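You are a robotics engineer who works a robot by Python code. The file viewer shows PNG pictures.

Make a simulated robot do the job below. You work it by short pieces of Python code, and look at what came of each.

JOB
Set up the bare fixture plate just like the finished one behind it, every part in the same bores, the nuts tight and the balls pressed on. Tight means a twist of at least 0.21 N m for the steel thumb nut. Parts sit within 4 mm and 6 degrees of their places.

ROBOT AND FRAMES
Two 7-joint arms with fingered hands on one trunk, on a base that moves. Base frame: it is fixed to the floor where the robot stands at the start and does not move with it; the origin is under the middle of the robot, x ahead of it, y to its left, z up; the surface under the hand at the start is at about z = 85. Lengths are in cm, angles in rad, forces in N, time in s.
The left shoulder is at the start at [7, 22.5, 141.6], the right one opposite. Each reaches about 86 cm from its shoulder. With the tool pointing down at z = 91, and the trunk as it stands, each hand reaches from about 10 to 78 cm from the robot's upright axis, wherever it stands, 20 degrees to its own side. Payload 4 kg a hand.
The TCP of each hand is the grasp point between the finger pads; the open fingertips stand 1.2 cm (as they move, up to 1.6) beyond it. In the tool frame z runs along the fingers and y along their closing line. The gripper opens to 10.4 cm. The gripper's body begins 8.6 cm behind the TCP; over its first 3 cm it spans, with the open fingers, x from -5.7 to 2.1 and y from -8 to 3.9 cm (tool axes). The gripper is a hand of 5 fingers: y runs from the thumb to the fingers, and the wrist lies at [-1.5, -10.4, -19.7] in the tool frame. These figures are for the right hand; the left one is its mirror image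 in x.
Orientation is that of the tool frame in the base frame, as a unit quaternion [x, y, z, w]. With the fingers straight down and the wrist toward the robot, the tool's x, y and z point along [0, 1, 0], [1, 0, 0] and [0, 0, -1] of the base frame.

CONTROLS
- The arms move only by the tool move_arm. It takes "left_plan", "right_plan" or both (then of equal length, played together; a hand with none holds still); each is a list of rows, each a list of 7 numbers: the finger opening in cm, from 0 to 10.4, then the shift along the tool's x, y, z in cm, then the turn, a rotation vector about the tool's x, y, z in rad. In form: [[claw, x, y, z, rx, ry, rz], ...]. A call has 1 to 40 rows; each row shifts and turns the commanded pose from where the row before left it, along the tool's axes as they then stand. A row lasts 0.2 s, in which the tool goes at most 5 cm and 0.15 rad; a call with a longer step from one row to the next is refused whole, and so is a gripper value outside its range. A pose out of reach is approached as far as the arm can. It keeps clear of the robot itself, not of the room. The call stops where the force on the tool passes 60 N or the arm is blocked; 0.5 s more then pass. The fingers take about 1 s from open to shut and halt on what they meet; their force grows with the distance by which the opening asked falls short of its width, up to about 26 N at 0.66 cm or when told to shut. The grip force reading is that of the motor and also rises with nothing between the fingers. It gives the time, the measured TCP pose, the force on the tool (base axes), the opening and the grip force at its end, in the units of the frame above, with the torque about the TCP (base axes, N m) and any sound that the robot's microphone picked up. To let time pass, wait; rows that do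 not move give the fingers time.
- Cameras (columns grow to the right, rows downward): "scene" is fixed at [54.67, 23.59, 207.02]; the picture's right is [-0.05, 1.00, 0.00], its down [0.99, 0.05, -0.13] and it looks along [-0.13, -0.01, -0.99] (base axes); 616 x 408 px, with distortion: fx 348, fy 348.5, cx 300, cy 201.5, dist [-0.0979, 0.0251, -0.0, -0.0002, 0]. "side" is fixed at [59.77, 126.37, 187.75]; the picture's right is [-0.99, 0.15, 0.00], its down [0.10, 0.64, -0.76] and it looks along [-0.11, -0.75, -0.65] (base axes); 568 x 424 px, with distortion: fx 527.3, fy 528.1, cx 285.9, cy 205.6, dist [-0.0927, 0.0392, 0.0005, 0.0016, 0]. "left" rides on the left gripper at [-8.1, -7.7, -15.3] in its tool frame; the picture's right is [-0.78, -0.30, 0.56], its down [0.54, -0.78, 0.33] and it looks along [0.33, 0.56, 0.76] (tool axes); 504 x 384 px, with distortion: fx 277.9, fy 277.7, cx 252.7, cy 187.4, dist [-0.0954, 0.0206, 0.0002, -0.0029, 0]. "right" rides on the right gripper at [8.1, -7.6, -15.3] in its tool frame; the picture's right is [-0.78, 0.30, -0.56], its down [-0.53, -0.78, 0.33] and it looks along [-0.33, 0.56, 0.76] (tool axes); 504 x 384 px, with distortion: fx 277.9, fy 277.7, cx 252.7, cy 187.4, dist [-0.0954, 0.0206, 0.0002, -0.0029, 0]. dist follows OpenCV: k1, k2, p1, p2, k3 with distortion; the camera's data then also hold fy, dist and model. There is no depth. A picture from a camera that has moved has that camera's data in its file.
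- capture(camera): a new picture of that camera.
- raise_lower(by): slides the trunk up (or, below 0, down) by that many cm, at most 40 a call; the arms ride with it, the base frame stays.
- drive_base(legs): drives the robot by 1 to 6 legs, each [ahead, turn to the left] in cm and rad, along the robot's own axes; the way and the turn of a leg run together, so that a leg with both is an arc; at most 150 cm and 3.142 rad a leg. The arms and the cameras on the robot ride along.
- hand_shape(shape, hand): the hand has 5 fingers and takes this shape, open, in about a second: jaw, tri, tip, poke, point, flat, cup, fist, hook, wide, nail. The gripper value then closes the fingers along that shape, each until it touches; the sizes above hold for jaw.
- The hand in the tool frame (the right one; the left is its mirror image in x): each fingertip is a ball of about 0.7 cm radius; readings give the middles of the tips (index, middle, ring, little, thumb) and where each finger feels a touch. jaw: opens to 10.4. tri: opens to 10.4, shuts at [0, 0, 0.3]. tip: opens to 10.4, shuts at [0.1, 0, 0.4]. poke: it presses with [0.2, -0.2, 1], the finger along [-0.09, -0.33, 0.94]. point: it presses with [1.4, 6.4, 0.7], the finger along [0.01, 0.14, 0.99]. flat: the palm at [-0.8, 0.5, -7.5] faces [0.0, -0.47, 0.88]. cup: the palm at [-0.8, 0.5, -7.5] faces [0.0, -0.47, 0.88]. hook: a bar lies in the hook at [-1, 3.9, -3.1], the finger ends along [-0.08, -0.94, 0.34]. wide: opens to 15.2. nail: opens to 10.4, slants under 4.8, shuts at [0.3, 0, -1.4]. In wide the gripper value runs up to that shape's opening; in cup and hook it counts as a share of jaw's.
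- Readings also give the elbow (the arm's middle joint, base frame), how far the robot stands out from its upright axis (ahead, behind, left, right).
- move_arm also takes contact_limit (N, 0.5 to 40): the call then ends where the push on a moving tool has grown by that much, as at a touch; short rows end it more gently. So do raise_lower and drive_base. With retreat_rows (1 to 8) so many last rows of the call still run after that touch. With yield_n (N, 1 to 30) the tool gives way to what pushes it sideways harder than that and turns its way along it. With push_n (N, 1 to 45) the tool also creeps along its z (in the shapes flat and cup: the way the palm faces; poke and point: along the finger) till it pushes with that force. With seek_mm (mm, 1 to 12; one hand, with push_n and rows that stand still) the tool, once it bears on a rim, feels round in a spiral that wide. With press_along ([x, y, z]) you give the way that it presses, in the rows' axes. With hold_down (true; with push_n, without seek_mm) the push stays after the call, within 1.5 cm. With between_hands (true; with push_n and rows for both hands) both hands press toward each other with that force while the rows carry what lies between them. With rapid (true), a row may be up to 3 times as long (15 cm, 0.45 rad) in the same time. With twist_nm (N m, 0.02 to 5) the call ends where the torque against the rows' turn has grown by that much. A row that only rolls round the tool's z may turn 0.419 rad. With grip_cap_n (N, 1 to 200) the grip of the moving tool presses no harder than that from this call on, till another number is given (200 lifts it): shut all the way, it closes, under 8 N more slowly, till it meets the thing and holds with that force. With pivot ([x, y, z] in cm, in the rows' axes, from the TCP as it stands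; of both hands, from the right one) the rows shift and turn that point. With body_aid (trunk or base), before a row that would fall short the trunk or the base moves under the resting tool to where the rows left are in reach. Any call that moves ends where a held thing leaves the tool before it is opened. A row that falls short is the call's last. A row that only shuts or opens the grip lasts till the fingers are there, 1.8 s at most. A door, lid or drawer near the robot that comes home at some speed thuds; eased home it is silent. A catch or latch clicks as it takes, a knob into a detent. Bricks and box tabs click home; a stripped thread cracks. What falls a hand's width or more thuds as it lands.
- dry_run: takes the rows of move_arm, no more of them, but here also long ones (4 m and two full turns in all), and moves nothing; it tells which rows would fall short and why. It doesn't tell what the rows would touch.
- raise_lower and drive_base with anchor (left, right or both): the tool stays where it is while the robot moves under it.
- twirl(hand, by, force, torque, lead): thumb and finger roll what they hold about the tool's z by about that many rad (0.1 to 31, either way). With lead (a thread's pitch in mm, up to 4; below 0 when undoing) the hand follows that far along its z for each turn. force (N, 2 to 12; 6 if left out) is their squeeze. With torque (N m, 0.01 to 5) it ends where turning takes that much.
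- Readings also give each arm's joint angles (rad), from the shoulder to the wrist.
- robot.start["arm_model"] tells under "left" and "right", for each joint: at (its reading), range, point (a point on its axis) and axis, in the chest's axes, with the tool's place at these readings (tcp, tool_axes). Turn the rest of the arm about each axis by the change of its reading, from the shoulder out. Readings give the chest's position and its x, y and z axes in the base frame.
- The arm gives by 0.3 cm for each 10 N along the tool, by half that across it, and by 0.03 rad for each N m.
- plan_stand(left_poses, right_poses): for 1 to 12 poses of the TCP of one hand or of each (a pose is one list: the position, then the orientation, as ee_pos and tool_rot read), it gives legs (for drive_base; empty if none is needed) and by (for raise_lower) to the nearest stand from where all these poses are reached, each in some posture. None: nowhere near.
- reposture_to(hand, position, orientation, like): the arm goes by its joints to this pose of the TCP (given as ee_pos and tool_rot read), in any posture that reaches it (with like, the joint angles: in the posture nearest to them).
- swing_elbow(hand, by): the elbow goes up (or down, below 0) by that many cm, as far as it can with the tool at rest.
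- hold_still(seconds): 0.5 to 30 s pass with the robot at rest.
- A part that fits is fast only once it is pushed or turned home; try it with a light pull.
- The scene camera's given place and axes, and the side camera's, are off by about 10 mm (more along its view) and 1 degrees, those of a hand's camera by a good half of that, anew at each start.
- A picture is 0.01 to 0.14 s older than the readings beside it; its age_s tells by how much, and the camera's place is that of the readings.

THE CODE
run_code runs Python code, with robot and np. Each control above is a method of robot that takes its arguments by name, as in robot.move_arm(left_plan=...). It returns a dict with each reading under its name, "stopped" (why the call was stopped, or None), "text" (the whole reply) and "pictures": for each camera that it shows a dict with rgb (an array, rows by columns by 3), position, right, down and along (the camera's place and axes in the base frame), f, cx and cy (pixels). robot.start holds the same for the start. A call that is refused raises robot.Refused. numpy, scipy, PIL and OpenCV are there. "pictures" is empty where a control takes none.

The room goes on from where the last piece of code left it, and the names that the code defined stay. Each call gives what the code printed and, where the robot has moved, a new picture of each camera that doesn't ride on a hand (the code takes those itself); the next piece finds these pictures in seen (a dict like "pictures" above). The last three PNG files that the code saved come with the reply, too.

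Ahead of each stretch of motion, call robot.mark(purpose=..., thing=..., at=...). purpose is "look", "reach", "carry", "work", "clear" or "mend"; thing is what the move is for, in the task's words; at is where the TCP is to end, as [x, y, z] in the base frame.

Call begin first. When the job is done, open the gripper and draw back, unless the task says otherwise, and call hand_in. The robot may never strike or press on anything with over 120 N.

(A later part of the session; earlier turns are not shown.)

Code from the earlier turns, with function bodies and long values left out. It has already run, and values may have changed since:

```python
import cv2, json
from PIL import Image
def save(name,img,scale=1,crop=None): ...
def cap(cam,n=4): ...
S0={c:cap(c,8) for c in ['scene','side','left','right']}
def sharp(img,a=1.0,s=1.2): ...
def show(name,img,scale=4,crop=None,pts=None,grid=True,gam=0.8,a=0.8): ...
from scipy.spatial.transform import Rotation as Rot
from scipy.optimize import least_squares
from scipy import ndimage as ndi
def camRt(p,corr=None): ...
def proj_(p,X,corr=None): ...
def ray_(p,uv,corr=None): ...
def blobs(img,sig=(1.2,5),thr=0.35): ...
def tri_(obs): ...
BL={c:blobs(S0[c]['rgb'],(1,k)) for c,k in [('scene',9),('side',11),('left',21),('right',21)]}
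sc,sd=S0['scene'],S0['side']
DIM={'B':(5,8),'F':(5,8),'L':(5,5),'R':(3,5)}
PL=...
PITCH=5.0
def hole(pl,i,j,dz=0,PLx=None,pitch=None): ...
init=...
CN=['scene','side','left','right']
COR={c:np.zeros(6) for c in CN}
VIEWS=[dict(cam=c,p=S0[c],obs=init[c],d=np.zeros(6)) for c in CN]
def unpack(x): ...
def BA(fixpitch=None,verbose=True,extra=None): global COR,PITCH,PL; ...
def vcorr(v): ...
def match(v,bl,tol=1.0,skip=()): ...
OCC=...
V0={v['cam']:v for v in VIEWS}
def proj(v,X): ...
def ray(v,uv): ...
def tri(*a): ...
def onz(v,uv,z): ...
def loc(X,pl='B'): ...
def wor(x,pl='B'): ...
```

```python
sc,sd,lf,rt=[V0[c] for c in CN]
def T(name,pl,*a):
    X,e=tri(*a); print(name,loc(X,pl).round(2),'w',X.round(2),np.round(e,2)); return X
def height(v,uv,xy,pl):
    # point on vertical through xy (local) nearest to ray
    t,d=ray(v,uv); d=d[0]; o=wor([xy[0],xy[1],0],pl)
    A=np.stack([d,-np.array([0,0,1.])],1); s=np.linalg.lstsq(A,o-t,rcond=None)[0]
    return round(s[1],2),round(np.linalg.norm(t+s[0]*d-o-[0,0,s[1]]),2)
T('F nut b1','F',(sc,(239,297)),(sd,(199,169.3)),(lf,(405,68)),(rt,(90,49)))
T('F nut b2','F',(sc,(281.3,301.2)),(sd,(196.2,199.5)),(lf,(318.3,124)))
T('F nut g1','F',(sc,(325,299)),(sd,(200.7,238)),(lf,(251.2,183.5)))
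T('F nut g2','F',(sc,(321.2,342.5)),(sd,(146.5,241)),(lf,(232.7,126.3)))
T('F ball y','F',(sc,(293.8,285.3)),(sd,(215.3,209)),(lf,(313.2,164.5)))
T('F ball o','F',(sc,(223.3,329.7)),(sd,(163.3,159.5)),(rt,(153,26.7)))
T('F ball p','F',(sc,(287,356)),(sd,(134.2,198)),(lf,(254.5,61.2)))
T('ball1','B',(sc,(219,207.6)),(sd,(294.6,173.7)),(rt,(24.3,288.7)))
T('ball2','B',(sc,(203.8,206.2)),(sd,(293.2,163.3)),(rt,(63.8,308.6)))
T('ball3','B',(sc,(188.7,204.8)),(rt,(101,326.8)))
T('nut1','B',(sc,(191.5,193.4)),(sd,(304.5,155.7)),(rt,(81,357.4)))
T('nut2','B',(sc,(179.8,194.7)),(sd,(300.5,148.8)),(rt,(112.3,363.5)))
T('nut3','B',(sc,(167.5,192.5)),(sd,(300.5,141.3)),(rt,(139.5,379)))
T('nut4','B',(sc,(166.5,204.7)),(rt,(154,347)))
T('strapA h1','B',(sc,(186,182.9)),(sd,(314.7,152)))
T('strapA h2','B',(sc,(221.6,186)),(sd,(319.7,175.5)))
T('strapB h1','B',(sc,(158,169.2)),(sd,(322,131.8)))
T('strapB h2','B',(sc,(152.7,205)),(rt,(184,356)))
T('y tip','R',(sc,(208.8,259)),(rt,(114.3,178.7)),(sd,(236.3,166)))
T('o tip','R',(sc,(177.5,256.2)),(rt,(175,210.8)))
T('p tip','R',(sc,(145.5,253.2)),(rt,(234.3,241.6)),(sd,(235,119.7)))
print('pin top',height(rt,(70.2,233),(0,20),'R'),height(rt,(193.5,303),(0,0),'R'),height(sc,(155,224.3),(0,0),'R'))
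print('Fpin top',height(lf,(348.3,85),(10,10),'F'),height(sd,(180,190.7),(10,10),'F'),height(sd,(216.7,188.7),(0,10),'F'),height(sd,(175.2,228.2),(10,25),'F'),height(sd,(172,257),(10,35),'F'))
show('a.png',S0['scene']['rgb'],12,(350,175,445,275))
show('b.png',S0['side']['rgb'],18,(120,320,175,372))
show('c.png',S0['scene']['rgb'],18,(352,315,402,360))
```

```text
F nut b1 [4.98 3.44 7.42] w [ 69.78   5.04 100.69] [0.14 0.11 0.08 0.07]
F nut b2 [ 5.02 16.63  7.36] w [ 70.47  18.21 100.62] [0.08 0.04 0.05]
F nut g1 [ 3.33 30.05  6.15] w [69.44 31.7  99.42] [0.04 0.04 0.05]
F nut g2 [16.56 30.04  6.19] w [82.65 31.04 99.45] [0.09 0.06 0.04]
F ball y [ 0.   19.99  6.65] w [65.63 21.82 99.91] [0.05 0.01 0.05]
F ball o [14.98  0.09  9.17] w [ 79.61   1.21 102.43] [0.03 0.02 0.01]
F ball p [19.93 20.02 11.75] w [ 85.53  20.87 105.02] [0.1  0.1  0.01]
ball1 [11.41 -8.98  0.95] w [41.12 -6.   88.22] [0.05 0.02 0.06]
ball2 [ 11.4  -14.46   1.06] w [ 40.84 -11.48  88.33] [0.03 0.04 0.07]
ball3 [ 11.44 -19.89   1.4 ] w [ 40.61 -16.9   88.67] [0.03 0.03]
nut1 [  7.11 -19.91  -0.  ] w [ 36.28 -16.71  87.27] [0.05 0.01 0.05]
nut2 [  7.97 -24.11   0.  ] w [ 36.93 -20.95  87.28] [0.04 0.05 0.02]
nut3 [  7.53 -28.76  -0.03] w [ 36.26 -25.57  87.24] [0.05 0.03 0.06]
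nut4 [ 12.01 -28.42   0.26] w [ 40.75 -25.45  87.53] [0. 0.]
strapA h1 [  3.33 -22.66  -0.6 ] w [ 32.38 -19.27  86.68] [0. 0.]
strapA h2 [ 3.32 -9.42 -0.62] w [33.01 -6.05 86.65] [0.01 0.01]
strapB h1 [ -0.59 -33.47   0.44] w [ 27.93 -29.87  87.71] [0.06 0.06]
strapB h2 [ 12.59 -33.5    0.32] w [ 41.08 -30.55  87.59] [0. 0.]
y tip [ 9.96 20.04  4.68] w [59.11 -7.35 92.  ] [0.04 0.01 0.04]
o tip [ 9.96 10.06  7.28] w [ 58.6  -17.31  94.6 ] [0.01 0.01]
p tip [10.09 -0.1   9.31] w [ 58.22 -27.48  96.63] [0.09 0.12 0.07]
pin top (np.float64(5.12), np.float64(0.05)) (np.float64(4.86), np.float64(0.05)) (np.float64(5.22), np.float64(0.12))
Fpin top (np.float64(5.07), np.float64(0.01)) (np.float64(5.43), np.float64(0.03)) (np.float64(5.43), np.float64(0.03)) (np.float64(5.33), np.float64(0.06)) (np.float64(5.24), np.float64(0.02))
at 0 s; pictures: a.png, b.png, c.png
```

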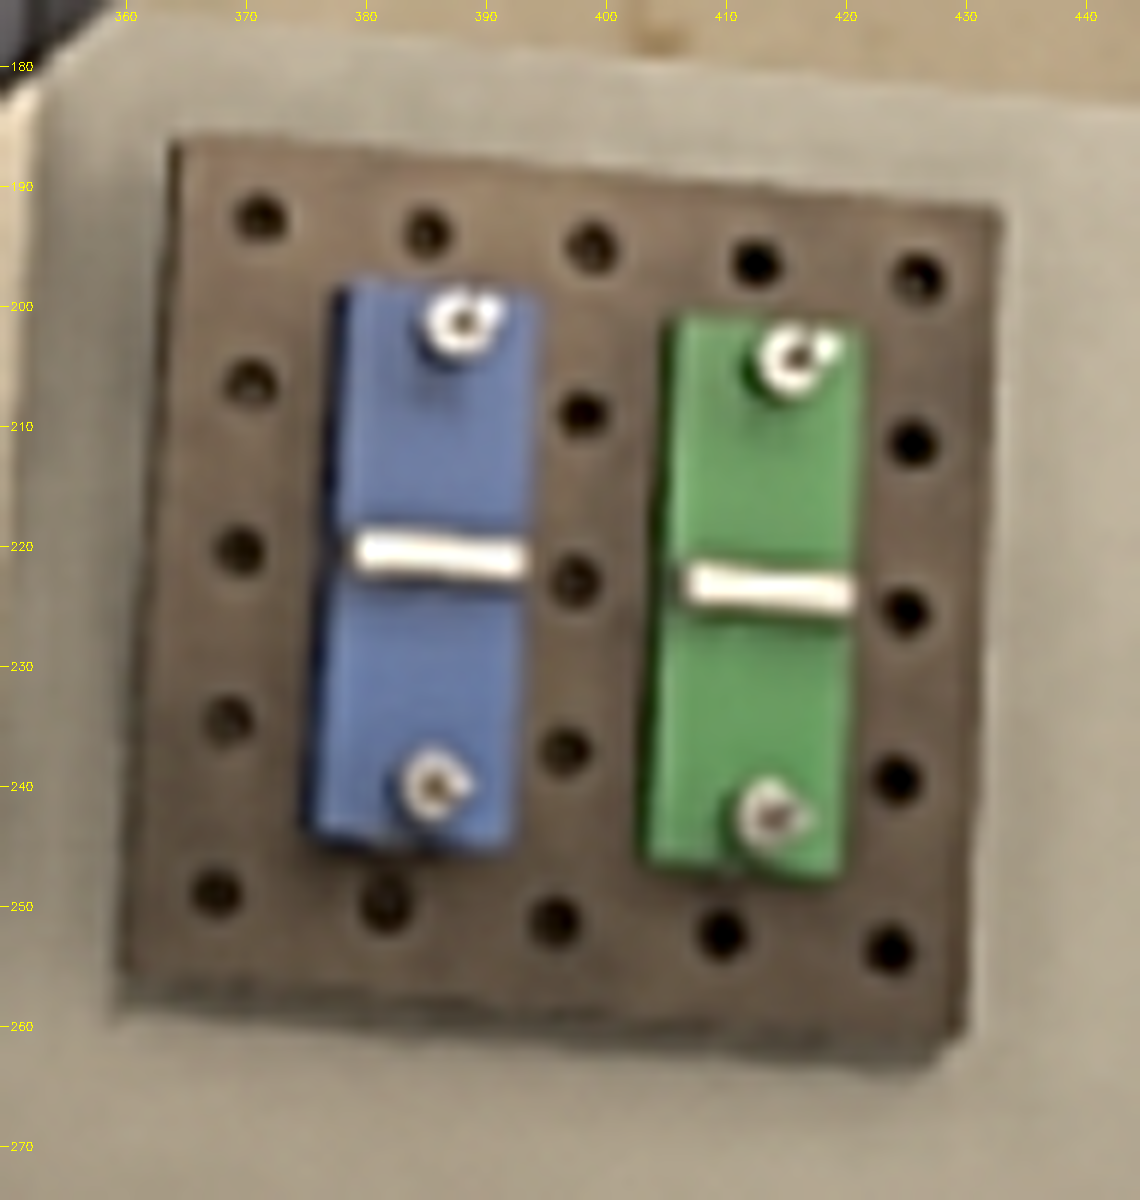

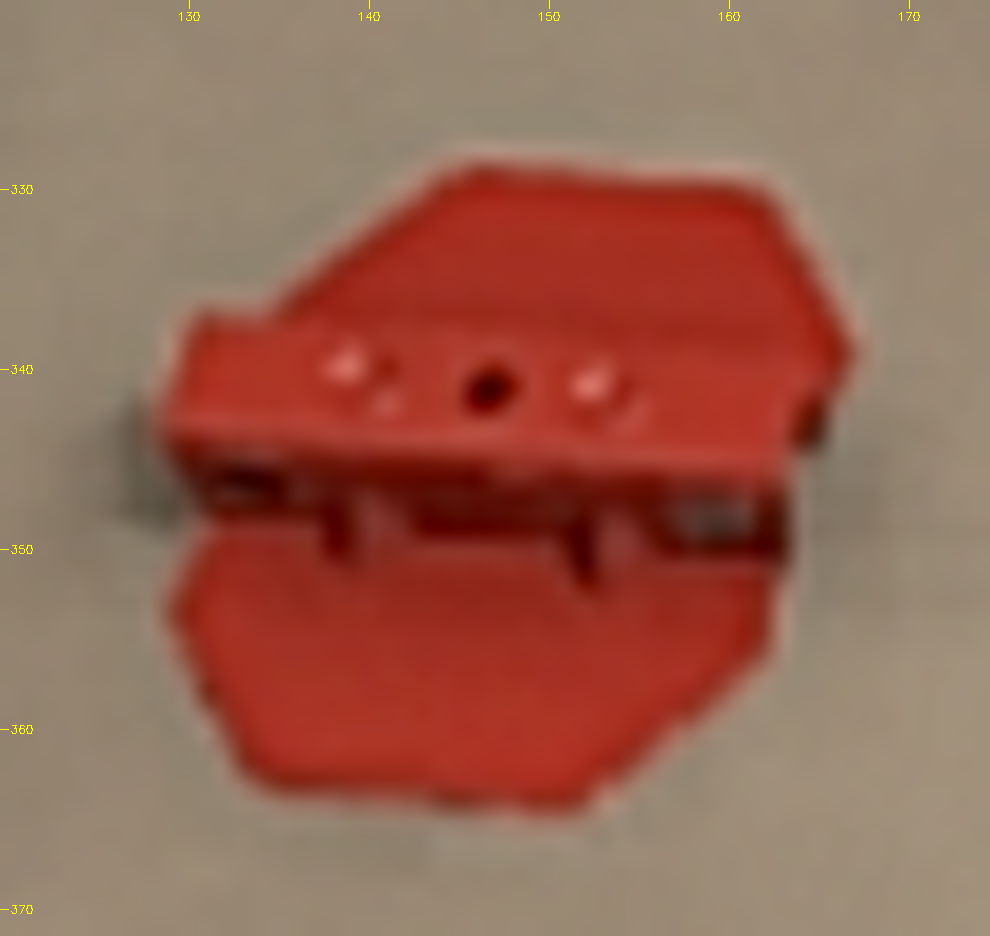

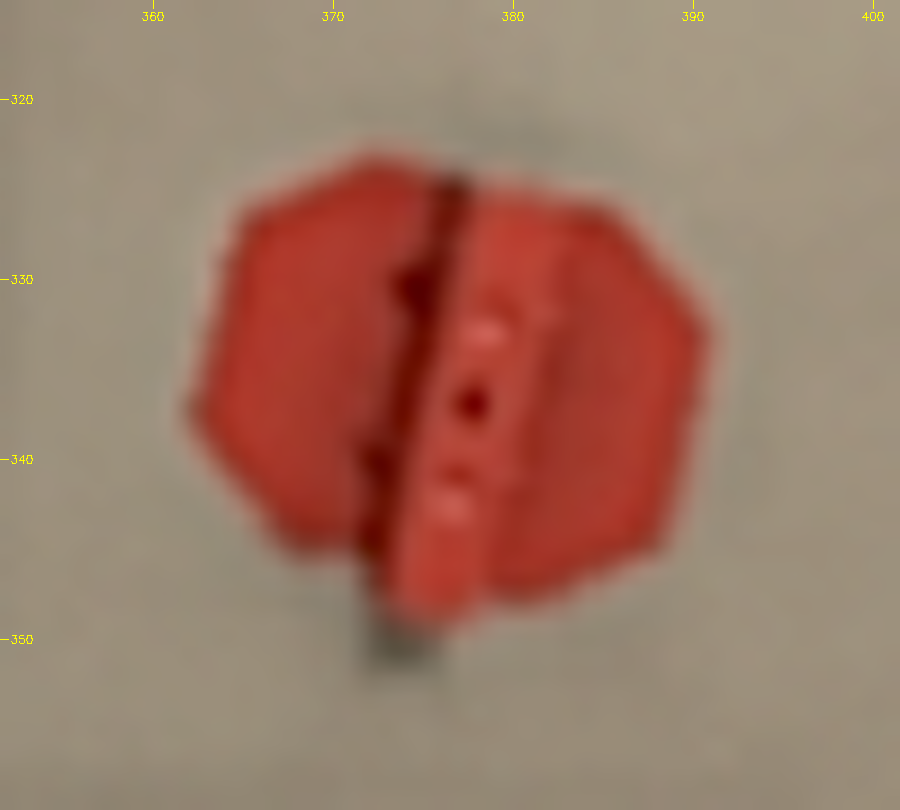

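```python
def ortho(v,c,z,half=7,res=40,pl='B',yaw=0,a=0.8,gam=0.8,grid=True,marks=None):
    # top view, local x DOWN, local y RIGHT (like the scene camera)
    hx,hy=(half,half) if np.isscalar(half) else half
    nx,ny=int(2*hx*res),int(2*hy*res)
    xs=(np.arange(nx)+.5)/res-hx; ys=(np.arange(ny)+.5)/res-hy
    X,Y=np.meshgrid(xs,ys,indexing='ij'); cs,sn=np.cos(yaw),np.sin(yaw)
    Pw=wor(np.stack([c[0]+cs*X-sn*Y,c[1]+sn*X+cs*Y,np.full_like(X,z)],-1).reshape(-1,3),pl)
    uv=proj(v,Pw).reshape(nx,ny,2).astype(np.float32)
    im=cv2.remap(sharp(v['p']['rgb'],a),uv[...,0],uv[...,1],cv2.INTER_CUBIC)
    im=np.ascontiguousarray((255*(im/255.)**gam).astype(np.uint8))
    if grid:
        ox,oy=(c[0],c[1]) if yaw==0 else (0,0)
        for gx in range(int(np.ceil(ox-hx)),int(ox+hx)+1):
            r=int((gx-ox+hx)*res); cv2.putText(im,str(gx),(2,r+4),0,0.35,(255,255,0),1)
            for gy in range(int(np.ceil(oy-hy)),int(oy+hy)+1):
                q=int((gy-oy+hy)*res); cv2.circle(im,(q,r),1,(0,255,255),-1)
        for gy in range(int(np.ceil(oy-hy)),int(oy+hy)+1):
            q=int((gy-oy+hy)*res); cv2.putText(im,str(gy),(q-8,10),0,0.35,(255,255,0),1)
    if marks is not None:
        for m in marks:
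            dx,dy=m[0]-c[0],m[1]-c[1]; mx,my=cs*dx+sn*dy,-sn*dx+cs*dy
            pt=(int((my+hy)*res),int((mx+hx)*res))
            cv2.drawMarker(im,pt,(255,0,255),cv2.MARKER_CROSS,9,1)
            if len(m)>2: cv2.circle(im,pt,int(m[2]*res),(255,0,255),1)
    return im
def sv(name,*rows):
    rs=[np.hstack(r) if isinstance(r,(list,tuple)) else r for r in rows]
    w=max(r.shape[1] for r in rs); rs=[np.pad(r,((0,0),(0,w-r.shape[1]),(0,0))) for r in rs]
    Image.fromarray(np.vstack(rs)).save(name)
W1=T('wp left hole','B',(sc,(377.7,336.8)),(sd,(146.7,341.2)),(lf,(199.5,200.5)))
W2=T('wp right hole','B',(sc,(170,293.7)),(sd,(196.2,155.7)),(rt,(211.3,177.8)))
w1,w2=loc(W1),loc(W2)
sv('a.png',[ortho(v,w1,w1[2]) for v in (sc,sd,lf)],[ortho(v,w1,-1.7) for v in (sc,sd,lf)])
sv('b.png',[ortho(v,w2,w2[2]) for v in (sc,sd,rt)],[ortho(v,w2,-1.7) for v in (sc,sd,rt)])
for n,uv in [('blue top FL',(285.3,331.7)),('blue top FR',(355.5,326.7))]: pass
T('blue corner +x+y','L',(sc,(392.3,245.5)),(sd,(285.3,331.7)))
T('blue corner -x+y','L',(sc,(394.7,199)),(sd,(355.7,326.7)))
T('blue corner +x-y','L',(sc,(375.7,244.2)),(sd,(283.3,312.2)))
T('green corner +x+y','L',(sc,(419.7,247.7)),(sd,(289.3,373.3)))
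T('green corner -x+y','L',(sc,(422,202)),(sd,(363.3,368)))
T('green corner +x-y','L',(sc,(403.3,246.3)),(sd,(287,351.7)))
print('stud tops',height(sd,(290.6,306.7),(16.6,5),'L'),height(sd,(349.5,302.5),(3.4,5),'L'),height(sd,(294.5,347.7),(16.6,15),'L'),height(sd,(356.8,343),(3.4,15),'L'))
print('collar tops',height(sd,(290.7,316.7),(16.6,5),'L'),height(sd,(349,312),(3.4,5),'L'),height(sd,(294.6,358),(16.6,15),'L'),height(sd,(356.2,352.5),(3.4,15),'L'))
T('key','L',(sc,(393.4,221.2)),(sd,(320.7,324.5)))
T('key','L',(sc,(379.2,220.3)),(sd,(318.7,307.5)))
```

```text
wp left hole [50.75 50.34 -0.17] w [83.34 51.3  87.1 ] [0.06 0.03 0.06]
wp right hole [ 43.1  -23.16  -0.02] w [ 72.07 -21.73  87.25] [0.12 0.07 0.09]
blue corner +x+y [18.11  7.86  2.95] w [51.85 54.93 90.27] [0.06 0.06]
blue corner -x+y [2.04 7.79 2.89] w [35.79 55.65 90.21] [0.06 0.06]
blue corner +x-y [18.14  2.15  2.7 ] w [51.6  49.22 90.02] [0.07 0.07]
green corner +x+y [18.03 17.83  1.86] w [52.26 64.89 89.18] [0.05 0.05]
green corner -x+y [ 2.06 17.88  1.86] w [36.32 65.73 89.18] [0.09 0.09]
green corner +x-y [18.04 12.13  1.45] w [51.99 59.2  88.77] [0.03 0.03]
stud tops (np.float64(8.05), np.float64(0.01)) (np.float64(8.13), np.float64(0.03)) (np.float64(6.9), np.float64(0.04)) (np.float64(6.95), np.float64(0.07))
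collar tops (np.float64(4.52), np.float64(0.01)) (np.float64(4.81), np.float64(0.1)) (np.float64(3.13), np.float64(0.0)) (np.float64(3.55), np.float64(0.08))
key [9.98 7.44 4.14] w [43.71 54.9  91.46] [0.08 0.08]
key [9.96 2.54 4.05] w [43.45 50.02 91.37] [0.06 0.06]
at 0 s; pictures: a.png, b.png
```

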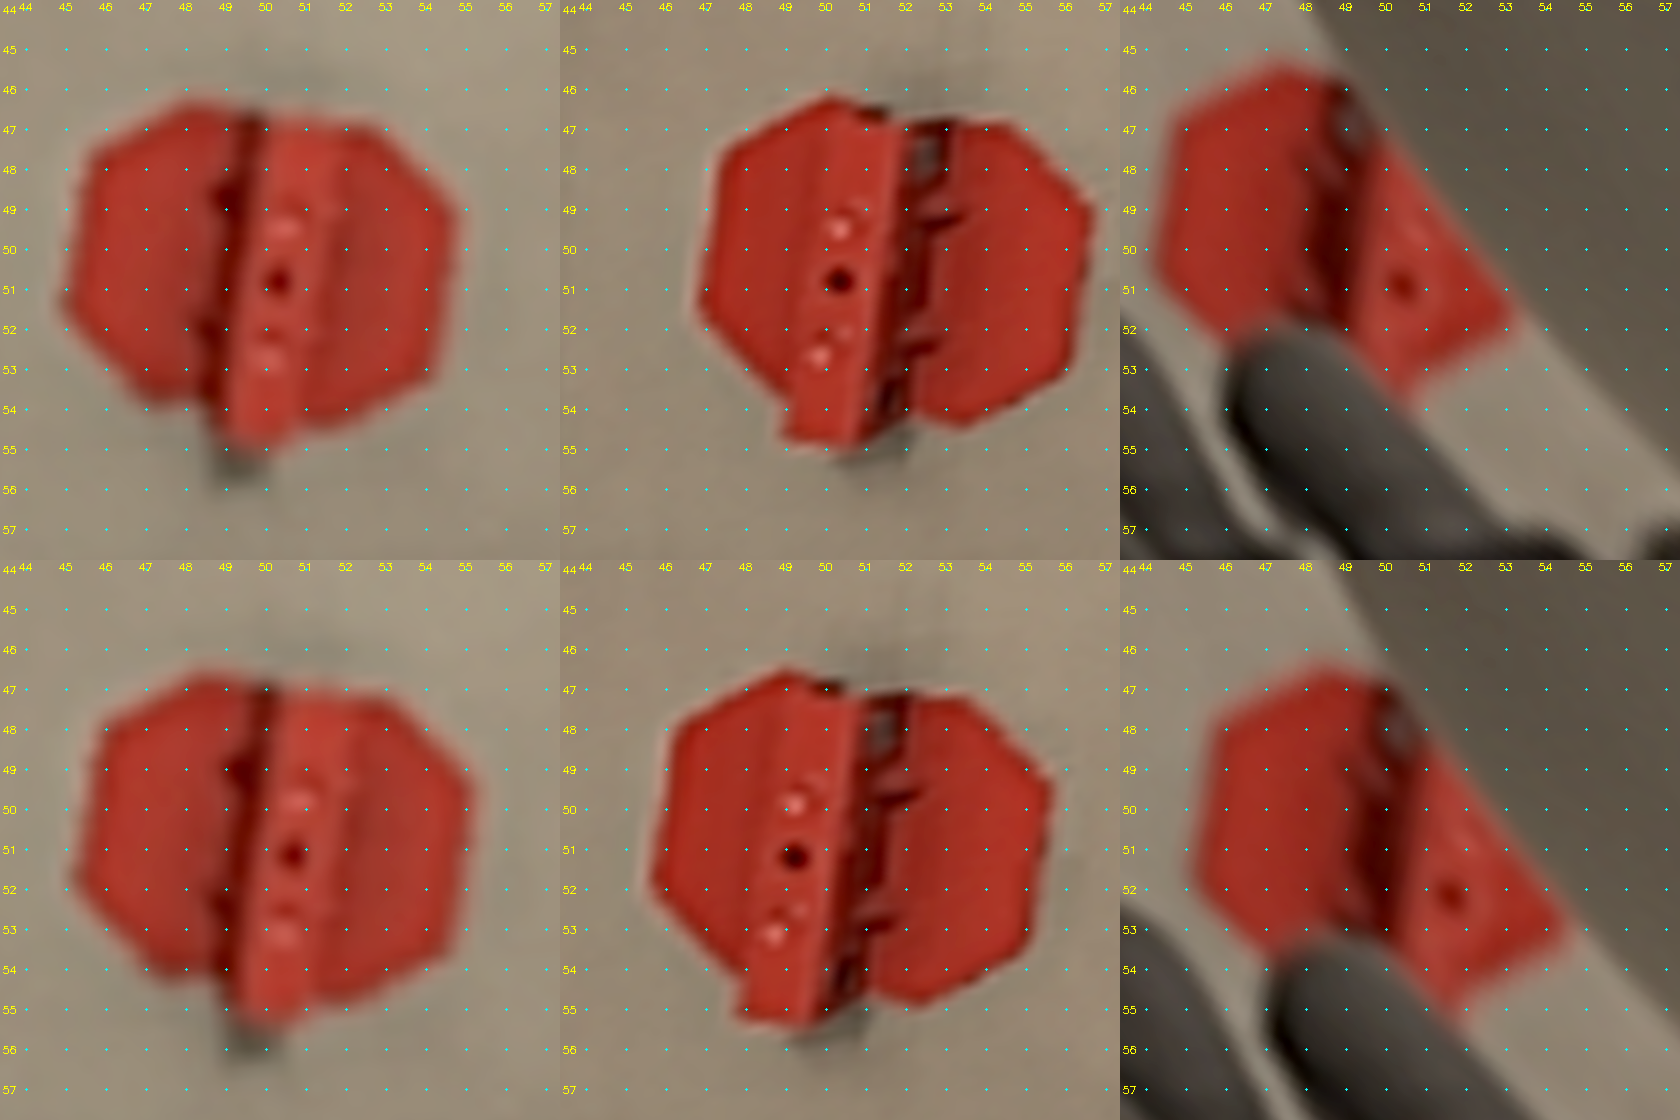

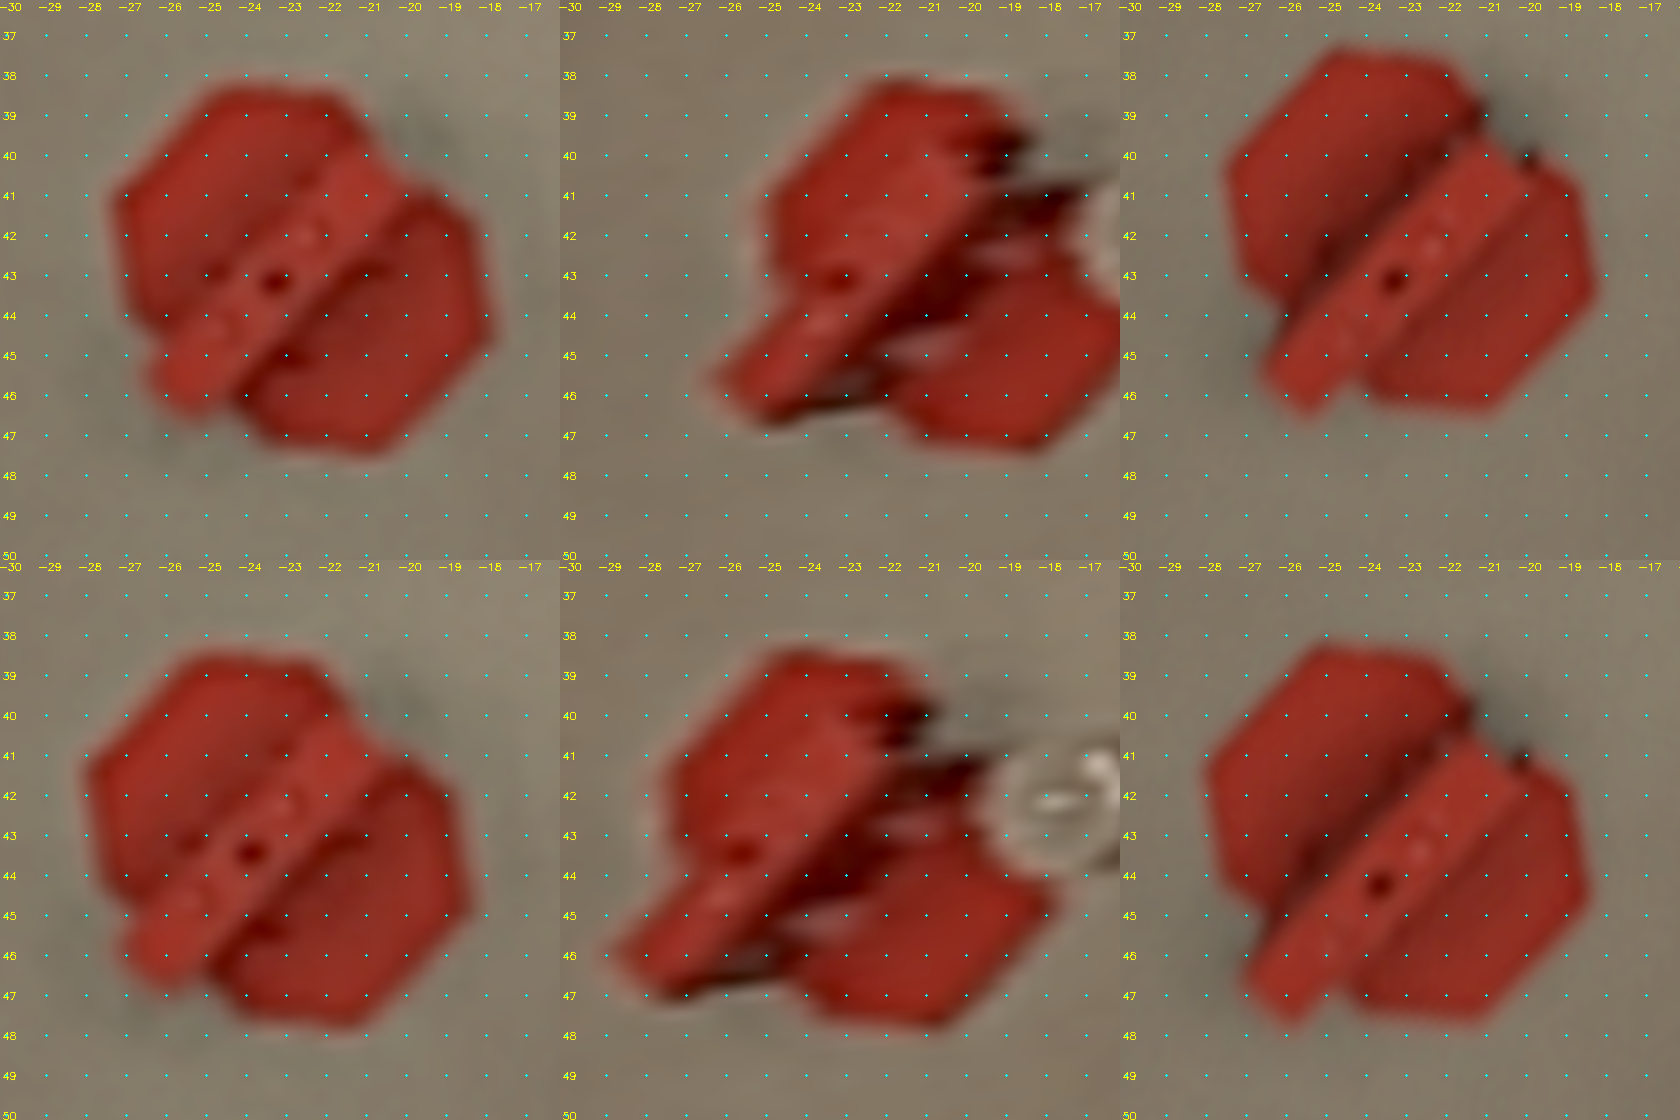

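```python
AM=robot.start['arm_model']
def Rdown(yaw,tilt=0,roll=0):
    R0=np.array([[0,1,0],[1,0,0],[0,0,-1.]])
    return Rot.from_euler('z',yaw).as_matrix()@R0@Rot.from_rotvec([tilt,roll,0]).as_matrix()
def fk(h,q,full=False):
    m=AM[h]; R=np.eye(3);t=np.zeros(3); pts=[];axs=[]
    for i in range(7):
        a=np.array(m['axis'][i]);a=a/np.linalg.norm(a);p=np.array(m['point'][i])
        pts.append(R@p+t);axs.append(R@a)
        Ri=cv2.Rodrigues(a*(q[i]-m['at'][i]))[0]
        t=R@(p-Ri@p)+t; R=R@Ri
    tp=R@np.array(m['tcp'])+t; TR=R@np.array(m['tool_axes']).T
    return (tp,TR,np.array(pts),np.array(axs)) if full else (tp,TR)
def ik(h,pos,R,chest=(0,0,141.66),head=0,q0=None,n=80):
    m=AM[h]; lo,hi=np.array(m['range']).T; mid=(lo+hi)/2; hw=(hi-lo)/2
    Rh=Rot.from_euler('z',head).as_matrix(); p=Rh.T@(np.array(pos)-chest); R=Rh.T@R
    q=np.array(m['at'] if q0 is None else q0,float)
    for it in range(n):
        tp,TR,pts,axs=fk(h,q,True)
        e=np.r_[(p-tp)/30,cv2.Rodrigues(R@TR.T)[0].ravel()]
        J=np.vstack([np.cross(axs,tp-pts).T/30,axs.T])
        Ji=J.T@np.linalg.inv(J@J.T+1e-3*np.eye(6))
        g=-0.15*((q-mid)/hw)**5*(it<n-15)
        dq=Ji@e+(np.eye(7)-Ji@J)@g
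        dq*=min(1,0.3/max(1e-9,np.abs(dq).max()))
        q=np.clip(q+dq,lo+.02,hi-.02)
    tp,TR,pts,axs=fk(h,q,True)
    err=np.linalg.norm(p-tp)+30*np.linalg.norm(cv2.Rodrigues(R@TR.T)[0])
    return q,err,np.minimum(q-lo,hi-q).min(),Rh@pts[3]+chest
Y0=PL['B'][3]; D=np.radians
Ll=lambda x,y,z:(1+x,44.5+y,z); Rl=lambda x,y,z:(19.5+x,-29.5+y,z)
tasks=[('left','blue pick',Ll(10,5,1.6),[90,-90]),('left','blue put',(5,10,1.6),[0,-180]),('left','green pick',Ll(10,15,1.3),[90,-90]),('left','green put',(10,30,1.3),[90,-90]),
('left','wpL',(50.75,50.34,0),[-8,82,-98]),('left','wpL put green',(10,30,3),[0]),('left','wpL put blue',(5,10,4),[90,-90]),
('right','wpR',(43.1,-23.16,0),[48,-42]),('right','wpR put blue',(5,10,4),[90,-90]),('right','wpR put green',(10,30,3),[0]),
('right','pin0',Rl(0,0,4),[0,30,60]),('right','pin put',(10,35,4),[0,30,60,90]),('right','purple',Rl(10,0,7),[0,30,60]),('right','purple put',(20,20,7),[0,30,60]),
('right','strapA',(3.33,-16,0),[0]),('right','strapA put',(5,10,6),[0]),('right','strapB',(6,-33.5,1),[90,-90]),('right','strapB put',(10,30,5),[90,0]),('right','nut',(7.5,-28.7,0),[0,45,90]),('right','nut put',(16.6,30,6),[0,45,90])]
for dz in (0,-15):
  print('trunk',dz)
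  for h,n,p,ys in tasks:
    s=''
    for y in ys:
        q,e,mg,el=ik(h,wor(p),Rdown(Y0+D(y)),(0,0,141.66+dz)); s+=f' | yaw {y}: err {e:.1f} marg {mg:.2f} q4 {q[3]:.2f} elb z {el[2]:.0f}'
    print(h,n,s)
def pose(p,R): return list(map(float,p))+list(map(float,Rot.from_matrix(R).as_quat()))
for y in (-8,82):
    r=robot.plan_stand(left_poses=[pose(wor((50.75,50.34,0)),Rdown(Y0+D(y)))]); print(r if r is None else {k:v for k,v in r.items() if k!='pictures'})
for uv in [(146.7,157.5),(453,184.5),(443.7,368),(121.5,337.5)]: print(loc(onz(sc,uv,85.5)),onz(sc,uv,85.5))
```

```text
trunk 0
left blue pick  | yaw 90: err 0.0 marg 0.58 q4 1.39 elb z 114 | yaw -90: err 3.2 marg 0.02 q4 0.05 elb z 126
left blue put  | yaw 0: err 0.0 marg 0.53 q4 1.98 elb z 113 | yaw -180: err 12.5 marg 0.02 q4 1.37 elb z 112
left green pick  | yaw 90: err 0.0 marg 0.80 q4 1.09 elb z 117 | yaw -90: err 10.2 marg 0.02 q4 0.05 elb z 128
left green put  | yaw 90: err 0.0 marg 0.39 q4 1.64 elb z 109 | yaw -90: err 0.0 marg 0.79 q4 1.28 elb z 120
left wpL  | yaw -8: err 28.3 marg 0.33 q4 0.37 elb z 122 | yaw 82: err 21.7 marg 0.32 q4 0.35 elb z 125 | yaw -98: err 35.4 marg 0.32 q4 0.35 elb z 129
left wpL put green  | yaw 0: err 0.0 marg 0.67 q4 1.85 elb z 121
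left wpL put blue  | yaw 90: err 0.0 marg 0.15 q4 1.71 elb z 110 | yaw -90: err 0.0 marg 0.73 q4 1.78 elb z 119
right wpR  | yaw 48: err 7.1 marg 0.02 q4 0.05 elb z 125 | yaw -42: err 3.0 marg 0.02 q4 0.05 elb z 125
right wpR put blue  | yaw 90: err 0.0 marg 0.53 q4 1.50 elb z 113 | yaw -90: err 13.7 marg 0.02 q4 0.72 elb z 117
right wpR put green  | yaw 0: err 42.0 marg 0.02 q4 0.42 elb z 118
right pin0  | yaw 0: err 0.0 marg 0.75 q4 1.77 elb z 112 | yaw 30: err 0.0 marg 0.84 q4 1.67 elb z 114 | yaw 60: err 0.0 marg 0.99 q4 1.48 elb z 116
right pin put  | yaw 0: err 55.2 marg 0.02 q4 0.33 elb z 118 | yaw 30: err 42.7 marg 0.02 q4 0.40 elb z 119 | yaw 60: err 37.2 marg 0.02 q4 0.35 elb z 121 | yaw 90: err 38.5 marg 0.02 q4 0.05 elb z 126
right purple  | yaw 0: err 0.0 marg 0.83 q4 1.50 elb z 113 | yaw 30: err 0.0 marg 0.93 q4 1.38 elb z 115 | yaw 60: err 0.0 marg 0.89 q4 1.13 elb z 118
right purple put  | yaw 0: err 9.1 marg 0.02 q4 0.68 elb z 122 | yaw 30: err 0.0 marg 0.11 q4 0.89 elb z 120 | yaw 60: err 0.0 marg 0.16 q4 0.85 elb z 121
right strapA  | yaw 0: err 0.0 marg 0.55 q4 1.96 elb z 112
right strapA put  | yaw 0: err 0.0 marg 0.26 q4 1.55 elb z 110
right strapB  | yaw 90: err 0.0 marg 0.89 q4 1.59 elb z 119 | yaw -90: err 0.0 marg 0.33 q4 1.80 elb z 109
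right strapB put  | yaw 90: err 12.4 marg 0.02 q4 0.58 elb z 122 | yaw 0: err 28.5 marg 0.02 q4 0.72 elb z 118
right nut  | yaw 0: err 0.0 marg 0.58 q4 1.94 elb z 114 | yaw 45: err 0.0 marg 0.71 q4 1.81 elb z 118 | yaw 90: err 0.0 marg 0.92 q4 1.58 elb z 118
right nut put  | yaw 0: err 44.2 marg 0.02 q4 0.33 elb z 121 | yaw 45: err 13.2 marg 0.02 q4 0.66 elb z 123 | yaw 90: err 34.5 marg 0.02 q4 0.05 elb z 126
trunk -15
left blue pick  | yaw 90: err 0.0 marg 0.27 q4 1.77 elb z 110 | yaw -90: err 0.0 marg 0.38 q4 0.96 elb z 115
left blue put  | yaw 0: err 0.0 marg 0.10 q4 2.41 elb z 100 | yaw -180: err 51.8 marg 0.02 q4 1.86 elb z 99
left green pick  | yaw 90: err 0.0 marg 0.49 q4 1.51 elb z 111 | yaw -90: err 3.2 marg 0.13 q4 0.39 elb z 115
left green put  | yaw 90: err 0.0 marg 0.20 q4 2.02 elb z 95 | yaw -90: err 0.0 marg 0.69 q4 1.67 elb z 113
left wpL  | yaw -8: err 17.8 marg 0.32 q4 0.35 elb z 114 | yaw 82: err 15.9 marg 0.32 q4 0.35 elb z 116 | yaw -98: err 32.1 marg 0.26 q4 0.35 elb z 119
left wpL put green  | yaw 0: err 0.0 marg 0.29 q4 2.22 elb z 114
left wpL put blue  | yaw 90: err 4.7 marg 0.02 q4 2.05 elb z 96 | yaw -90: err 0.0 marg 0.38 q4 2.13 elb z 109
right wpR  | yaw 48: err 0.0 marg 0.55 q4 0.58 elb z 111 | yaw -42: err 0.0 marg 0.48 q4 0.81 elb z 107
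right wpR put blue  | yaw 90: err 0.0 marg 0.59 q4 1.84 elb z 104 | yaw -90: err 31.8 marg 0.02 q4 1.29 elb z 97
right wpR put green  | yaw 0: err 28.3 marg 0.02 q4 0.90 elb z 109
right pin0  | yaw 0: err 0.0 marg 0.40 q4 2.12 elb z 101 | yaw 30: err 0.0 marg 0.50 q4 2.01 elb z 104 | yaw 60: err 0.0 marg 0.69 q4 1.82 elb z 107
right pin put  | yaw 0: err 41.9 marg 0.02 q4 0.77 elb z 110 | yaw 30: err 28.6 marg 0.02 q4 0.87 elb z 111 | yaw 60: err 20.3 marg 0.02 q4 0.85 elb z 112 | yaw 90: err 22.0 marg 0.02 q4 0.66 elb z 114
right purple  | yaw 0: err 0.0 marg 0.60 q4 1.80 elb z 103 | yaw 30: err 0.0 marg 0.77 q4 1.68 elb z 106 | yaw 60: err 0.0 marg 0.73 q4 1.45 elb z 109
right purple put  | yaw 0: err 0.0 marg 0.04 q4 1.09 elb z 114 | yaw 30: err 0.0 marg 0.19 q4 1.25 elb z 112 | yaw 60: err 0.0 marg 0.27 q4 1.22 elb z 112
right strapA  | yaw 0: err 0.0 marg 0.09 q4 2.42 elb z 96
right strapA put  | yaw 0: err 0.0 marg 0.08 q4 1.86 elb z 96
right strapB  | yaw 90: err 0.0 marg 0.54 q4 1.97 elb z 112 | yaw -90: err 0.0 marg 0.14 q4 2.20 elb z 95
right strapB put  | yaw 90: err 4.2 marg 0.02 q4 0.92 elb z 114 | yaw 0: err 27.8 marg 0.02 q4 0.94 elb z 111
right nut  | yaw 0: err 0.0 marg 0.13 q4 2.38 elb z 101 | yaw 45: err 0.0 marg 0.29 q4 2.23 elb z 105 | yaw 90: err 0.0 marg 0.53 q4 1.98 elb z 109
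right nut put  | yaw 0: err 29.5 marg 0.02 q4 0.75 elb z 114 | yaw 45: err 10.1 marg 0.02 q4 0.88 elb z 115 | yaw 90: err 12.9 marg 0.02 q4 0.59 elb z 116
{'stopped': None, 'text': 'legs: [[0.0, 0.785], [31.82, 0.0], [0.0, -0.785]]\nby: -10.0', 'legs': [[0.0, 0.785], [31.82, 0.0], [0.0, -0.785]], 'by': -10.0}
{'stopped': None, 'text': 'legs: [[0.0, 0.588], [27.04, 0.0], [0.0, -0.588]]\nby: -30.0', 'legs': [[0.0, 0.588], [27.04, 0.0], [0.0, -0.588]], 'by': -30.0}
[ -5.172 -39.552  -1.772] [ 23.044 -35.718  85.5  ]
[-5.23  75.123 -1.772] [28.656 78.82  85.5  ]
[60.202 74.843 -1.772] [93.994 75.305 85.5  ]
[ 60.611 -39.518  -1.772] [ 88.748 -38.937  85.5  ]
at 0 s; pictures: scene, side
```

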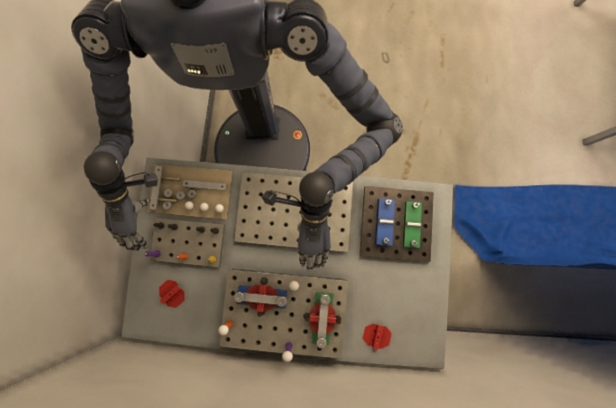

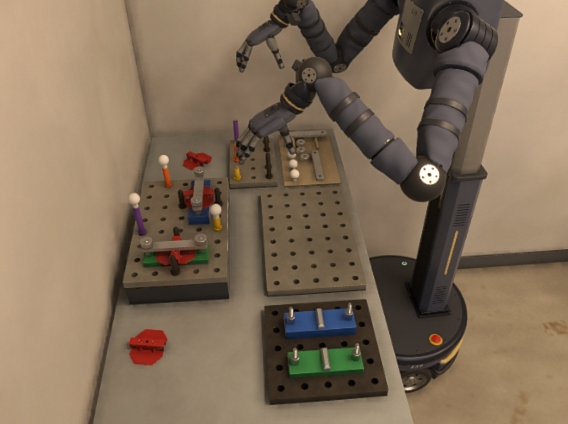

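```python
for x in (100,110,120,135):
    r=robot.plan_stand(left_poses=[pose((x,20,110),Rdown(0))]); print(x,r and r['text'])
for y in (-60,-80,-110):
    r=robot.plan_stand(left_poses=[pose((50,y,110),Rdown(0))]); print(y,r and r['text'])
# fast analytic reach test via sampled elbow circle
import time
def best(h,p,yaw,chest,head):
    b=None
    for q0 in (AM[h]['at'],[0.8,0.5,0.3*(1 if h=='right' else -1),1.5,0,-1,0]):
        q,e,mg,el=ik(h,wor(p),Rdown(Y0+D(yaw)),chest,head,q0,n=40)
        s=min(mg,q[3]-0.35) if e<0.2 else -e/10
        if b is None or s>b[0]: b=(s,q,el)
        if s>0.4: break
    return b
t=time.time()
tk=[('left','blue pick',Ll(10,5,1.6),[90,-90]),('left','blue put',(5,10,1.6),[0]),('left','green pick',Ll(10,15,1.3),[90,-90]),('left','green put',(10,30,1.3),[90,-90]),
('left','wpL',(50.75,50.34,0),[82,-8]),('left','wpL put green',(10,30,3),[0,90]),
('right','wpR',(43.1,-23.16,0),[48]),('right','wpR put blue',(5,10,4),[90]),
('right','pin0',Rl(0,0,4),[0,30]),('right','pin put',(10,35,4),[30,60]),('right','purple',Rl(10,0,7),[0,30]),
('right','strapA',(3.33,-16,0),[0]),('right','strapA put',(5,10,6),[0]),('right','strapB',(6,-33.5,1),[90,-90]),('right','strapB put',(10,30,5),[90]),('right','nut',(7.5,-28.7,0),[0,45]),('right','nut put',(16.6,30,6),[45,70]),('right','nut put',(3.4,30,6),[45,70])]
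for st in [(10,12,0,0),(10,12,0,-10),(15,12,0,0),(15,12,0,-10),(15,15,0,-10),(18,12,0,-10),(15,10,0.3,-10),(15,15,-0.3,-10)]:
    print(st)
    print('   ',' '.join(f"{n}:"+'/'.join(f"{best(h,p,y,(st[0],st[1],141.66+st[3]),st[2])[0]:.2f}" for y in ys) for h,n,p,ys in tk))
print(time.time()-t)
```

```text
100 legs: [[0.0, 0.321], [23.72, 0.0], [0.0, -0.845]]
by: 0.0
110 legs: [[0.0, 0.321], [23.72, 0.0], [0.0, -0.845]]
by: -10.0
120 legs: None
by: None
135 legs: None
by: None
-60 legs: [[0.0, -1.571], [7.5, 0.0]]
by: 0.0
-80 legs: None
by: None
-110 legs: None
by: None
(10, 12, 0, 0)
    blue pick:0.44/0.79 blue put:0.56 green pick:0.55/0.58 green put:0.26/0.74 wpL:-0.93/-0.78 wpL put green:0.39/0.25 wpR:0.15 wpR put blue:0.54 pin0:0.63/0.76 pin put:0.08/0.18 purple:0.80/0.96 strapA:0.32 strapA put:0.50 strapB:0.64/0.51 strapB put:0.34 nut:0.48/0.42 nut put:0.27/0.32 nut put:0.29/0.35
(10, 12, 0, -10)
    blue pick:0.33/0.74 blue put:0.26 green pick:0.42/0.54 green put:0.15/0.46 wpL:-0.48/-0.09 wpL put green:0.08/0.13 wpR:0.65 wpR put blue:0.27 pin0:0.36/0.51 pin put:0.07/0.19 purple:0.58/0.74 strapA:0.06 strapA put:0.24 strapB:0.50/0.23 strapB put:0.35 nut:0.24/0.42 nut put:0.27/0.33 nut put:0.23/0.31
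(15, 12, 0, 0)
    blue pick:0.44/0.88 blue put:0.53 green pick:0.58/0.64 green put:0.28/0.62 wpL:-0.41/-0.23 wpL put green:0.33/0.27 wpR:0.56 wpR put blue:0.46 pin0:0.54/0.56 pin put:0.09/0.20 purple:0.66/0.82 strapA:0.17 strapA put:0.47 strapB:0.47/0.47 strapB put:0.36 nut:0.38/0.48 nut put:0.29/0.34 nut put:0.29/0.36
(15, 12, 0, -10)
    blue pick:0.26/0.59 blue put:0.23 green pick:0.42/0.55 green put:0.18/0.33 wpL:0.09/0.45 wpL put green:-0.17/0.16 wpR:0.85 wpR put blue:0.17 pin0:0.26/0.41 pin put:0.06/0.18 purple:0.44/0.59 strapA:0.02 strapA put:0.21 strapB:0.39/0.15 strapB put:0.35 nut:0.21/0.39 nut put:0.27/0.34 nut put:0.22/0.30
(15, 15, 0, -10)
    blue pick:0.24/0.60 blue put:0.30 green pick:0.37/0.60 green put:0.16/0.31 wpL:0.14/0.53 wpL put green:-0.13/0.13 wpR:0.83 wpR put blue:0.13 pin0:0.33/0.48 pin put:0.14/0.26 purple:0.50/0.67 strapA:0.06 strapA put:0.13 strapB:0.39/0.18 strapB put:0.43 nut:0.27/0.46 nut put:0.34/0.41 nut put:0.29/0.37
(18, 12, 0, -10)
    blue pick:0.20/0.47 blue put:0.22 green pick:0.36/0.50 green put:0.20/0.26 wpL:0.44/0.66 wpL put green:-0.44/0.17 wpR:0.85 wpR put blue:0.12 pin0:0.21/0.36 pin put:0.06/0.17 purple:0.36/0.51 strapA:-0.58 strapA put:0.20 strapB:0.33/0.11 strapB put:0.35 nut:0.20/0.37 nut put:0.26/0.34 nut put:0.22/0.29
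(15, 10, 0.3, -10)
    blue pick:0.35/0.56 blue put:0.26 green pick:0.44/0.41 green put:0.19/0.52 wpL:-0.63/-0.39 wpL put green:0.12/0.17 wpR:0.92 wpR put blue:0.06 pin0:0.19/0.34 pin put:0.16/0.31 purple:0.30/0.46 strapA:-1.83 strapA put:0.18 strapB:0.22/0.09 strapB put:0.50 nut:0.05/0.29 nut put:0.39/0.50 nut put:0.26/0.38
(15, 15, -0.3, -10)
    blue pick:0.14/0.30 blue put:0.22 green pick:0.30/0.31 green put:0.15/0.20 wpL:0.44/0.84 wpL put green:-0.61/0.12 wpR:0.46 wpR put blue:0.29 pin0:0.45/0.61 pin put:-0.05/0.09 purple:0.68/0.75 strapA:0.09 strapA put:0.21 strapB:0.55/0.29 strapB put:0.22 nut:0.30/0.52 nut put:0.15/0.19 nut put:0.21/0.25
10.395883560180664
at 0 s; pictures: scene, side
```

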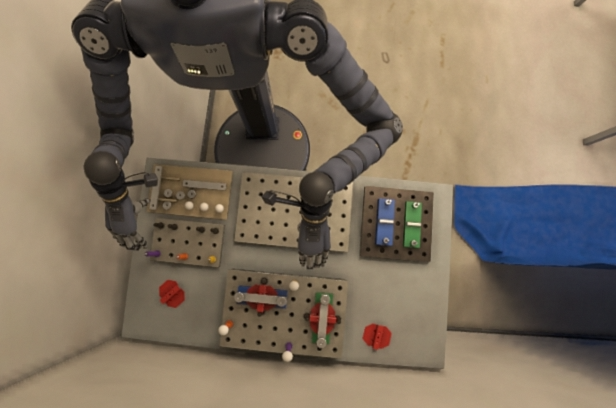

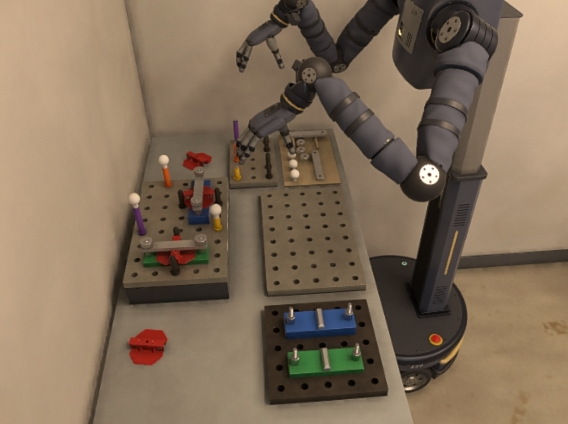

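```python
for p in [(50,130,110),(-100,60,110),(20,170,110)]:
    r=robot.plan_stand(left_poses=[pose(p,Rdown(0))]); print(p,r and r['text'])
ST=robot.start
def tool(r,h): return np.array(r[h+'_ee_pos'],float),Rot.from_quat(r[h+'_tool_rot']).as_matrix()
def sphere_outline(v,C,r,n=24):
    R,t=camRt(v['p'],vcorr(v)); d=C-t; L=np.linalg.norm(d); d/=L
    a=np.cross(d,[0.3,0.5,0.8]);a/=np.linalg.norm(a);b=np.cross(d,a); th=np.linspace(0,2*np.pi,n,endpoint=False)
    return proj(v,C+r*(np.outer(np.cos(th),a)+np.outer(np.sin(th),b)))
def tipmarks(v,r,h,rad=0.7):
    p,R=tool(r,h); return np.vstack([sphere_outline(v,p+R@np.array(f),rad,14) for f in r[h+'_fingertips']])
show('a.png',rt['p']['rgb'],6,(190,120,350,350),tipmarks(rt,ST,'right'),gam=0.6)
show('b.png',lf['p']['rgb'],6,(160,120,320,360),tipmarks(lf,ST,'left'),gam=0.6)
show('c.png',sd['p']['rgb'],8,(225,30,325,170),np.vstack([tipmarks(sd,ST,'left'),tipmarks(sd,ST,'right')]),gam=0.6)
for uv in [(212,92),(203,158)]: print('skirt',[loc(onz(sc,uv,z)) for z in (0,10)])
for uv in [(370,250),(560,243)]: print('skirt side',[loc(onz(sd,uv,z)) for z in (0,10)])
```

```text
(50, 130, 110) legs: [[0.0, -1.571], [-75.0, 0.0], [0.0, 1.571]]
by: 0.0
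(-100, 60, 110) legs: [[0.0, -0.197], [-76.49, 0.0], [0.0, 0.197]]
by: 0.0
(20, 170, 110) legs: [[0.0, -1.571], [-97.5, 0.0], [0.0, 1.571]]
by: -10.0
skirt [array([-71.7  , -45.436, -87.272]), array([-67.17 , -42.25 , -77.272])]
skirt [array([-27.453, -45.109, -87.272]), array([-25.03 , -41.938, -77.272])]
skirt side [array([-31.621, -60.199, -87.272]), array([-28.661, -50.371, -77.272])]
skirt side [array([-131.02 ,  -56.36 ,  -87.272]), array([-122.757,  -46.736,  -77.272])]
at 0 s; pictures: scene, side, a.png, b.png, c.png
```

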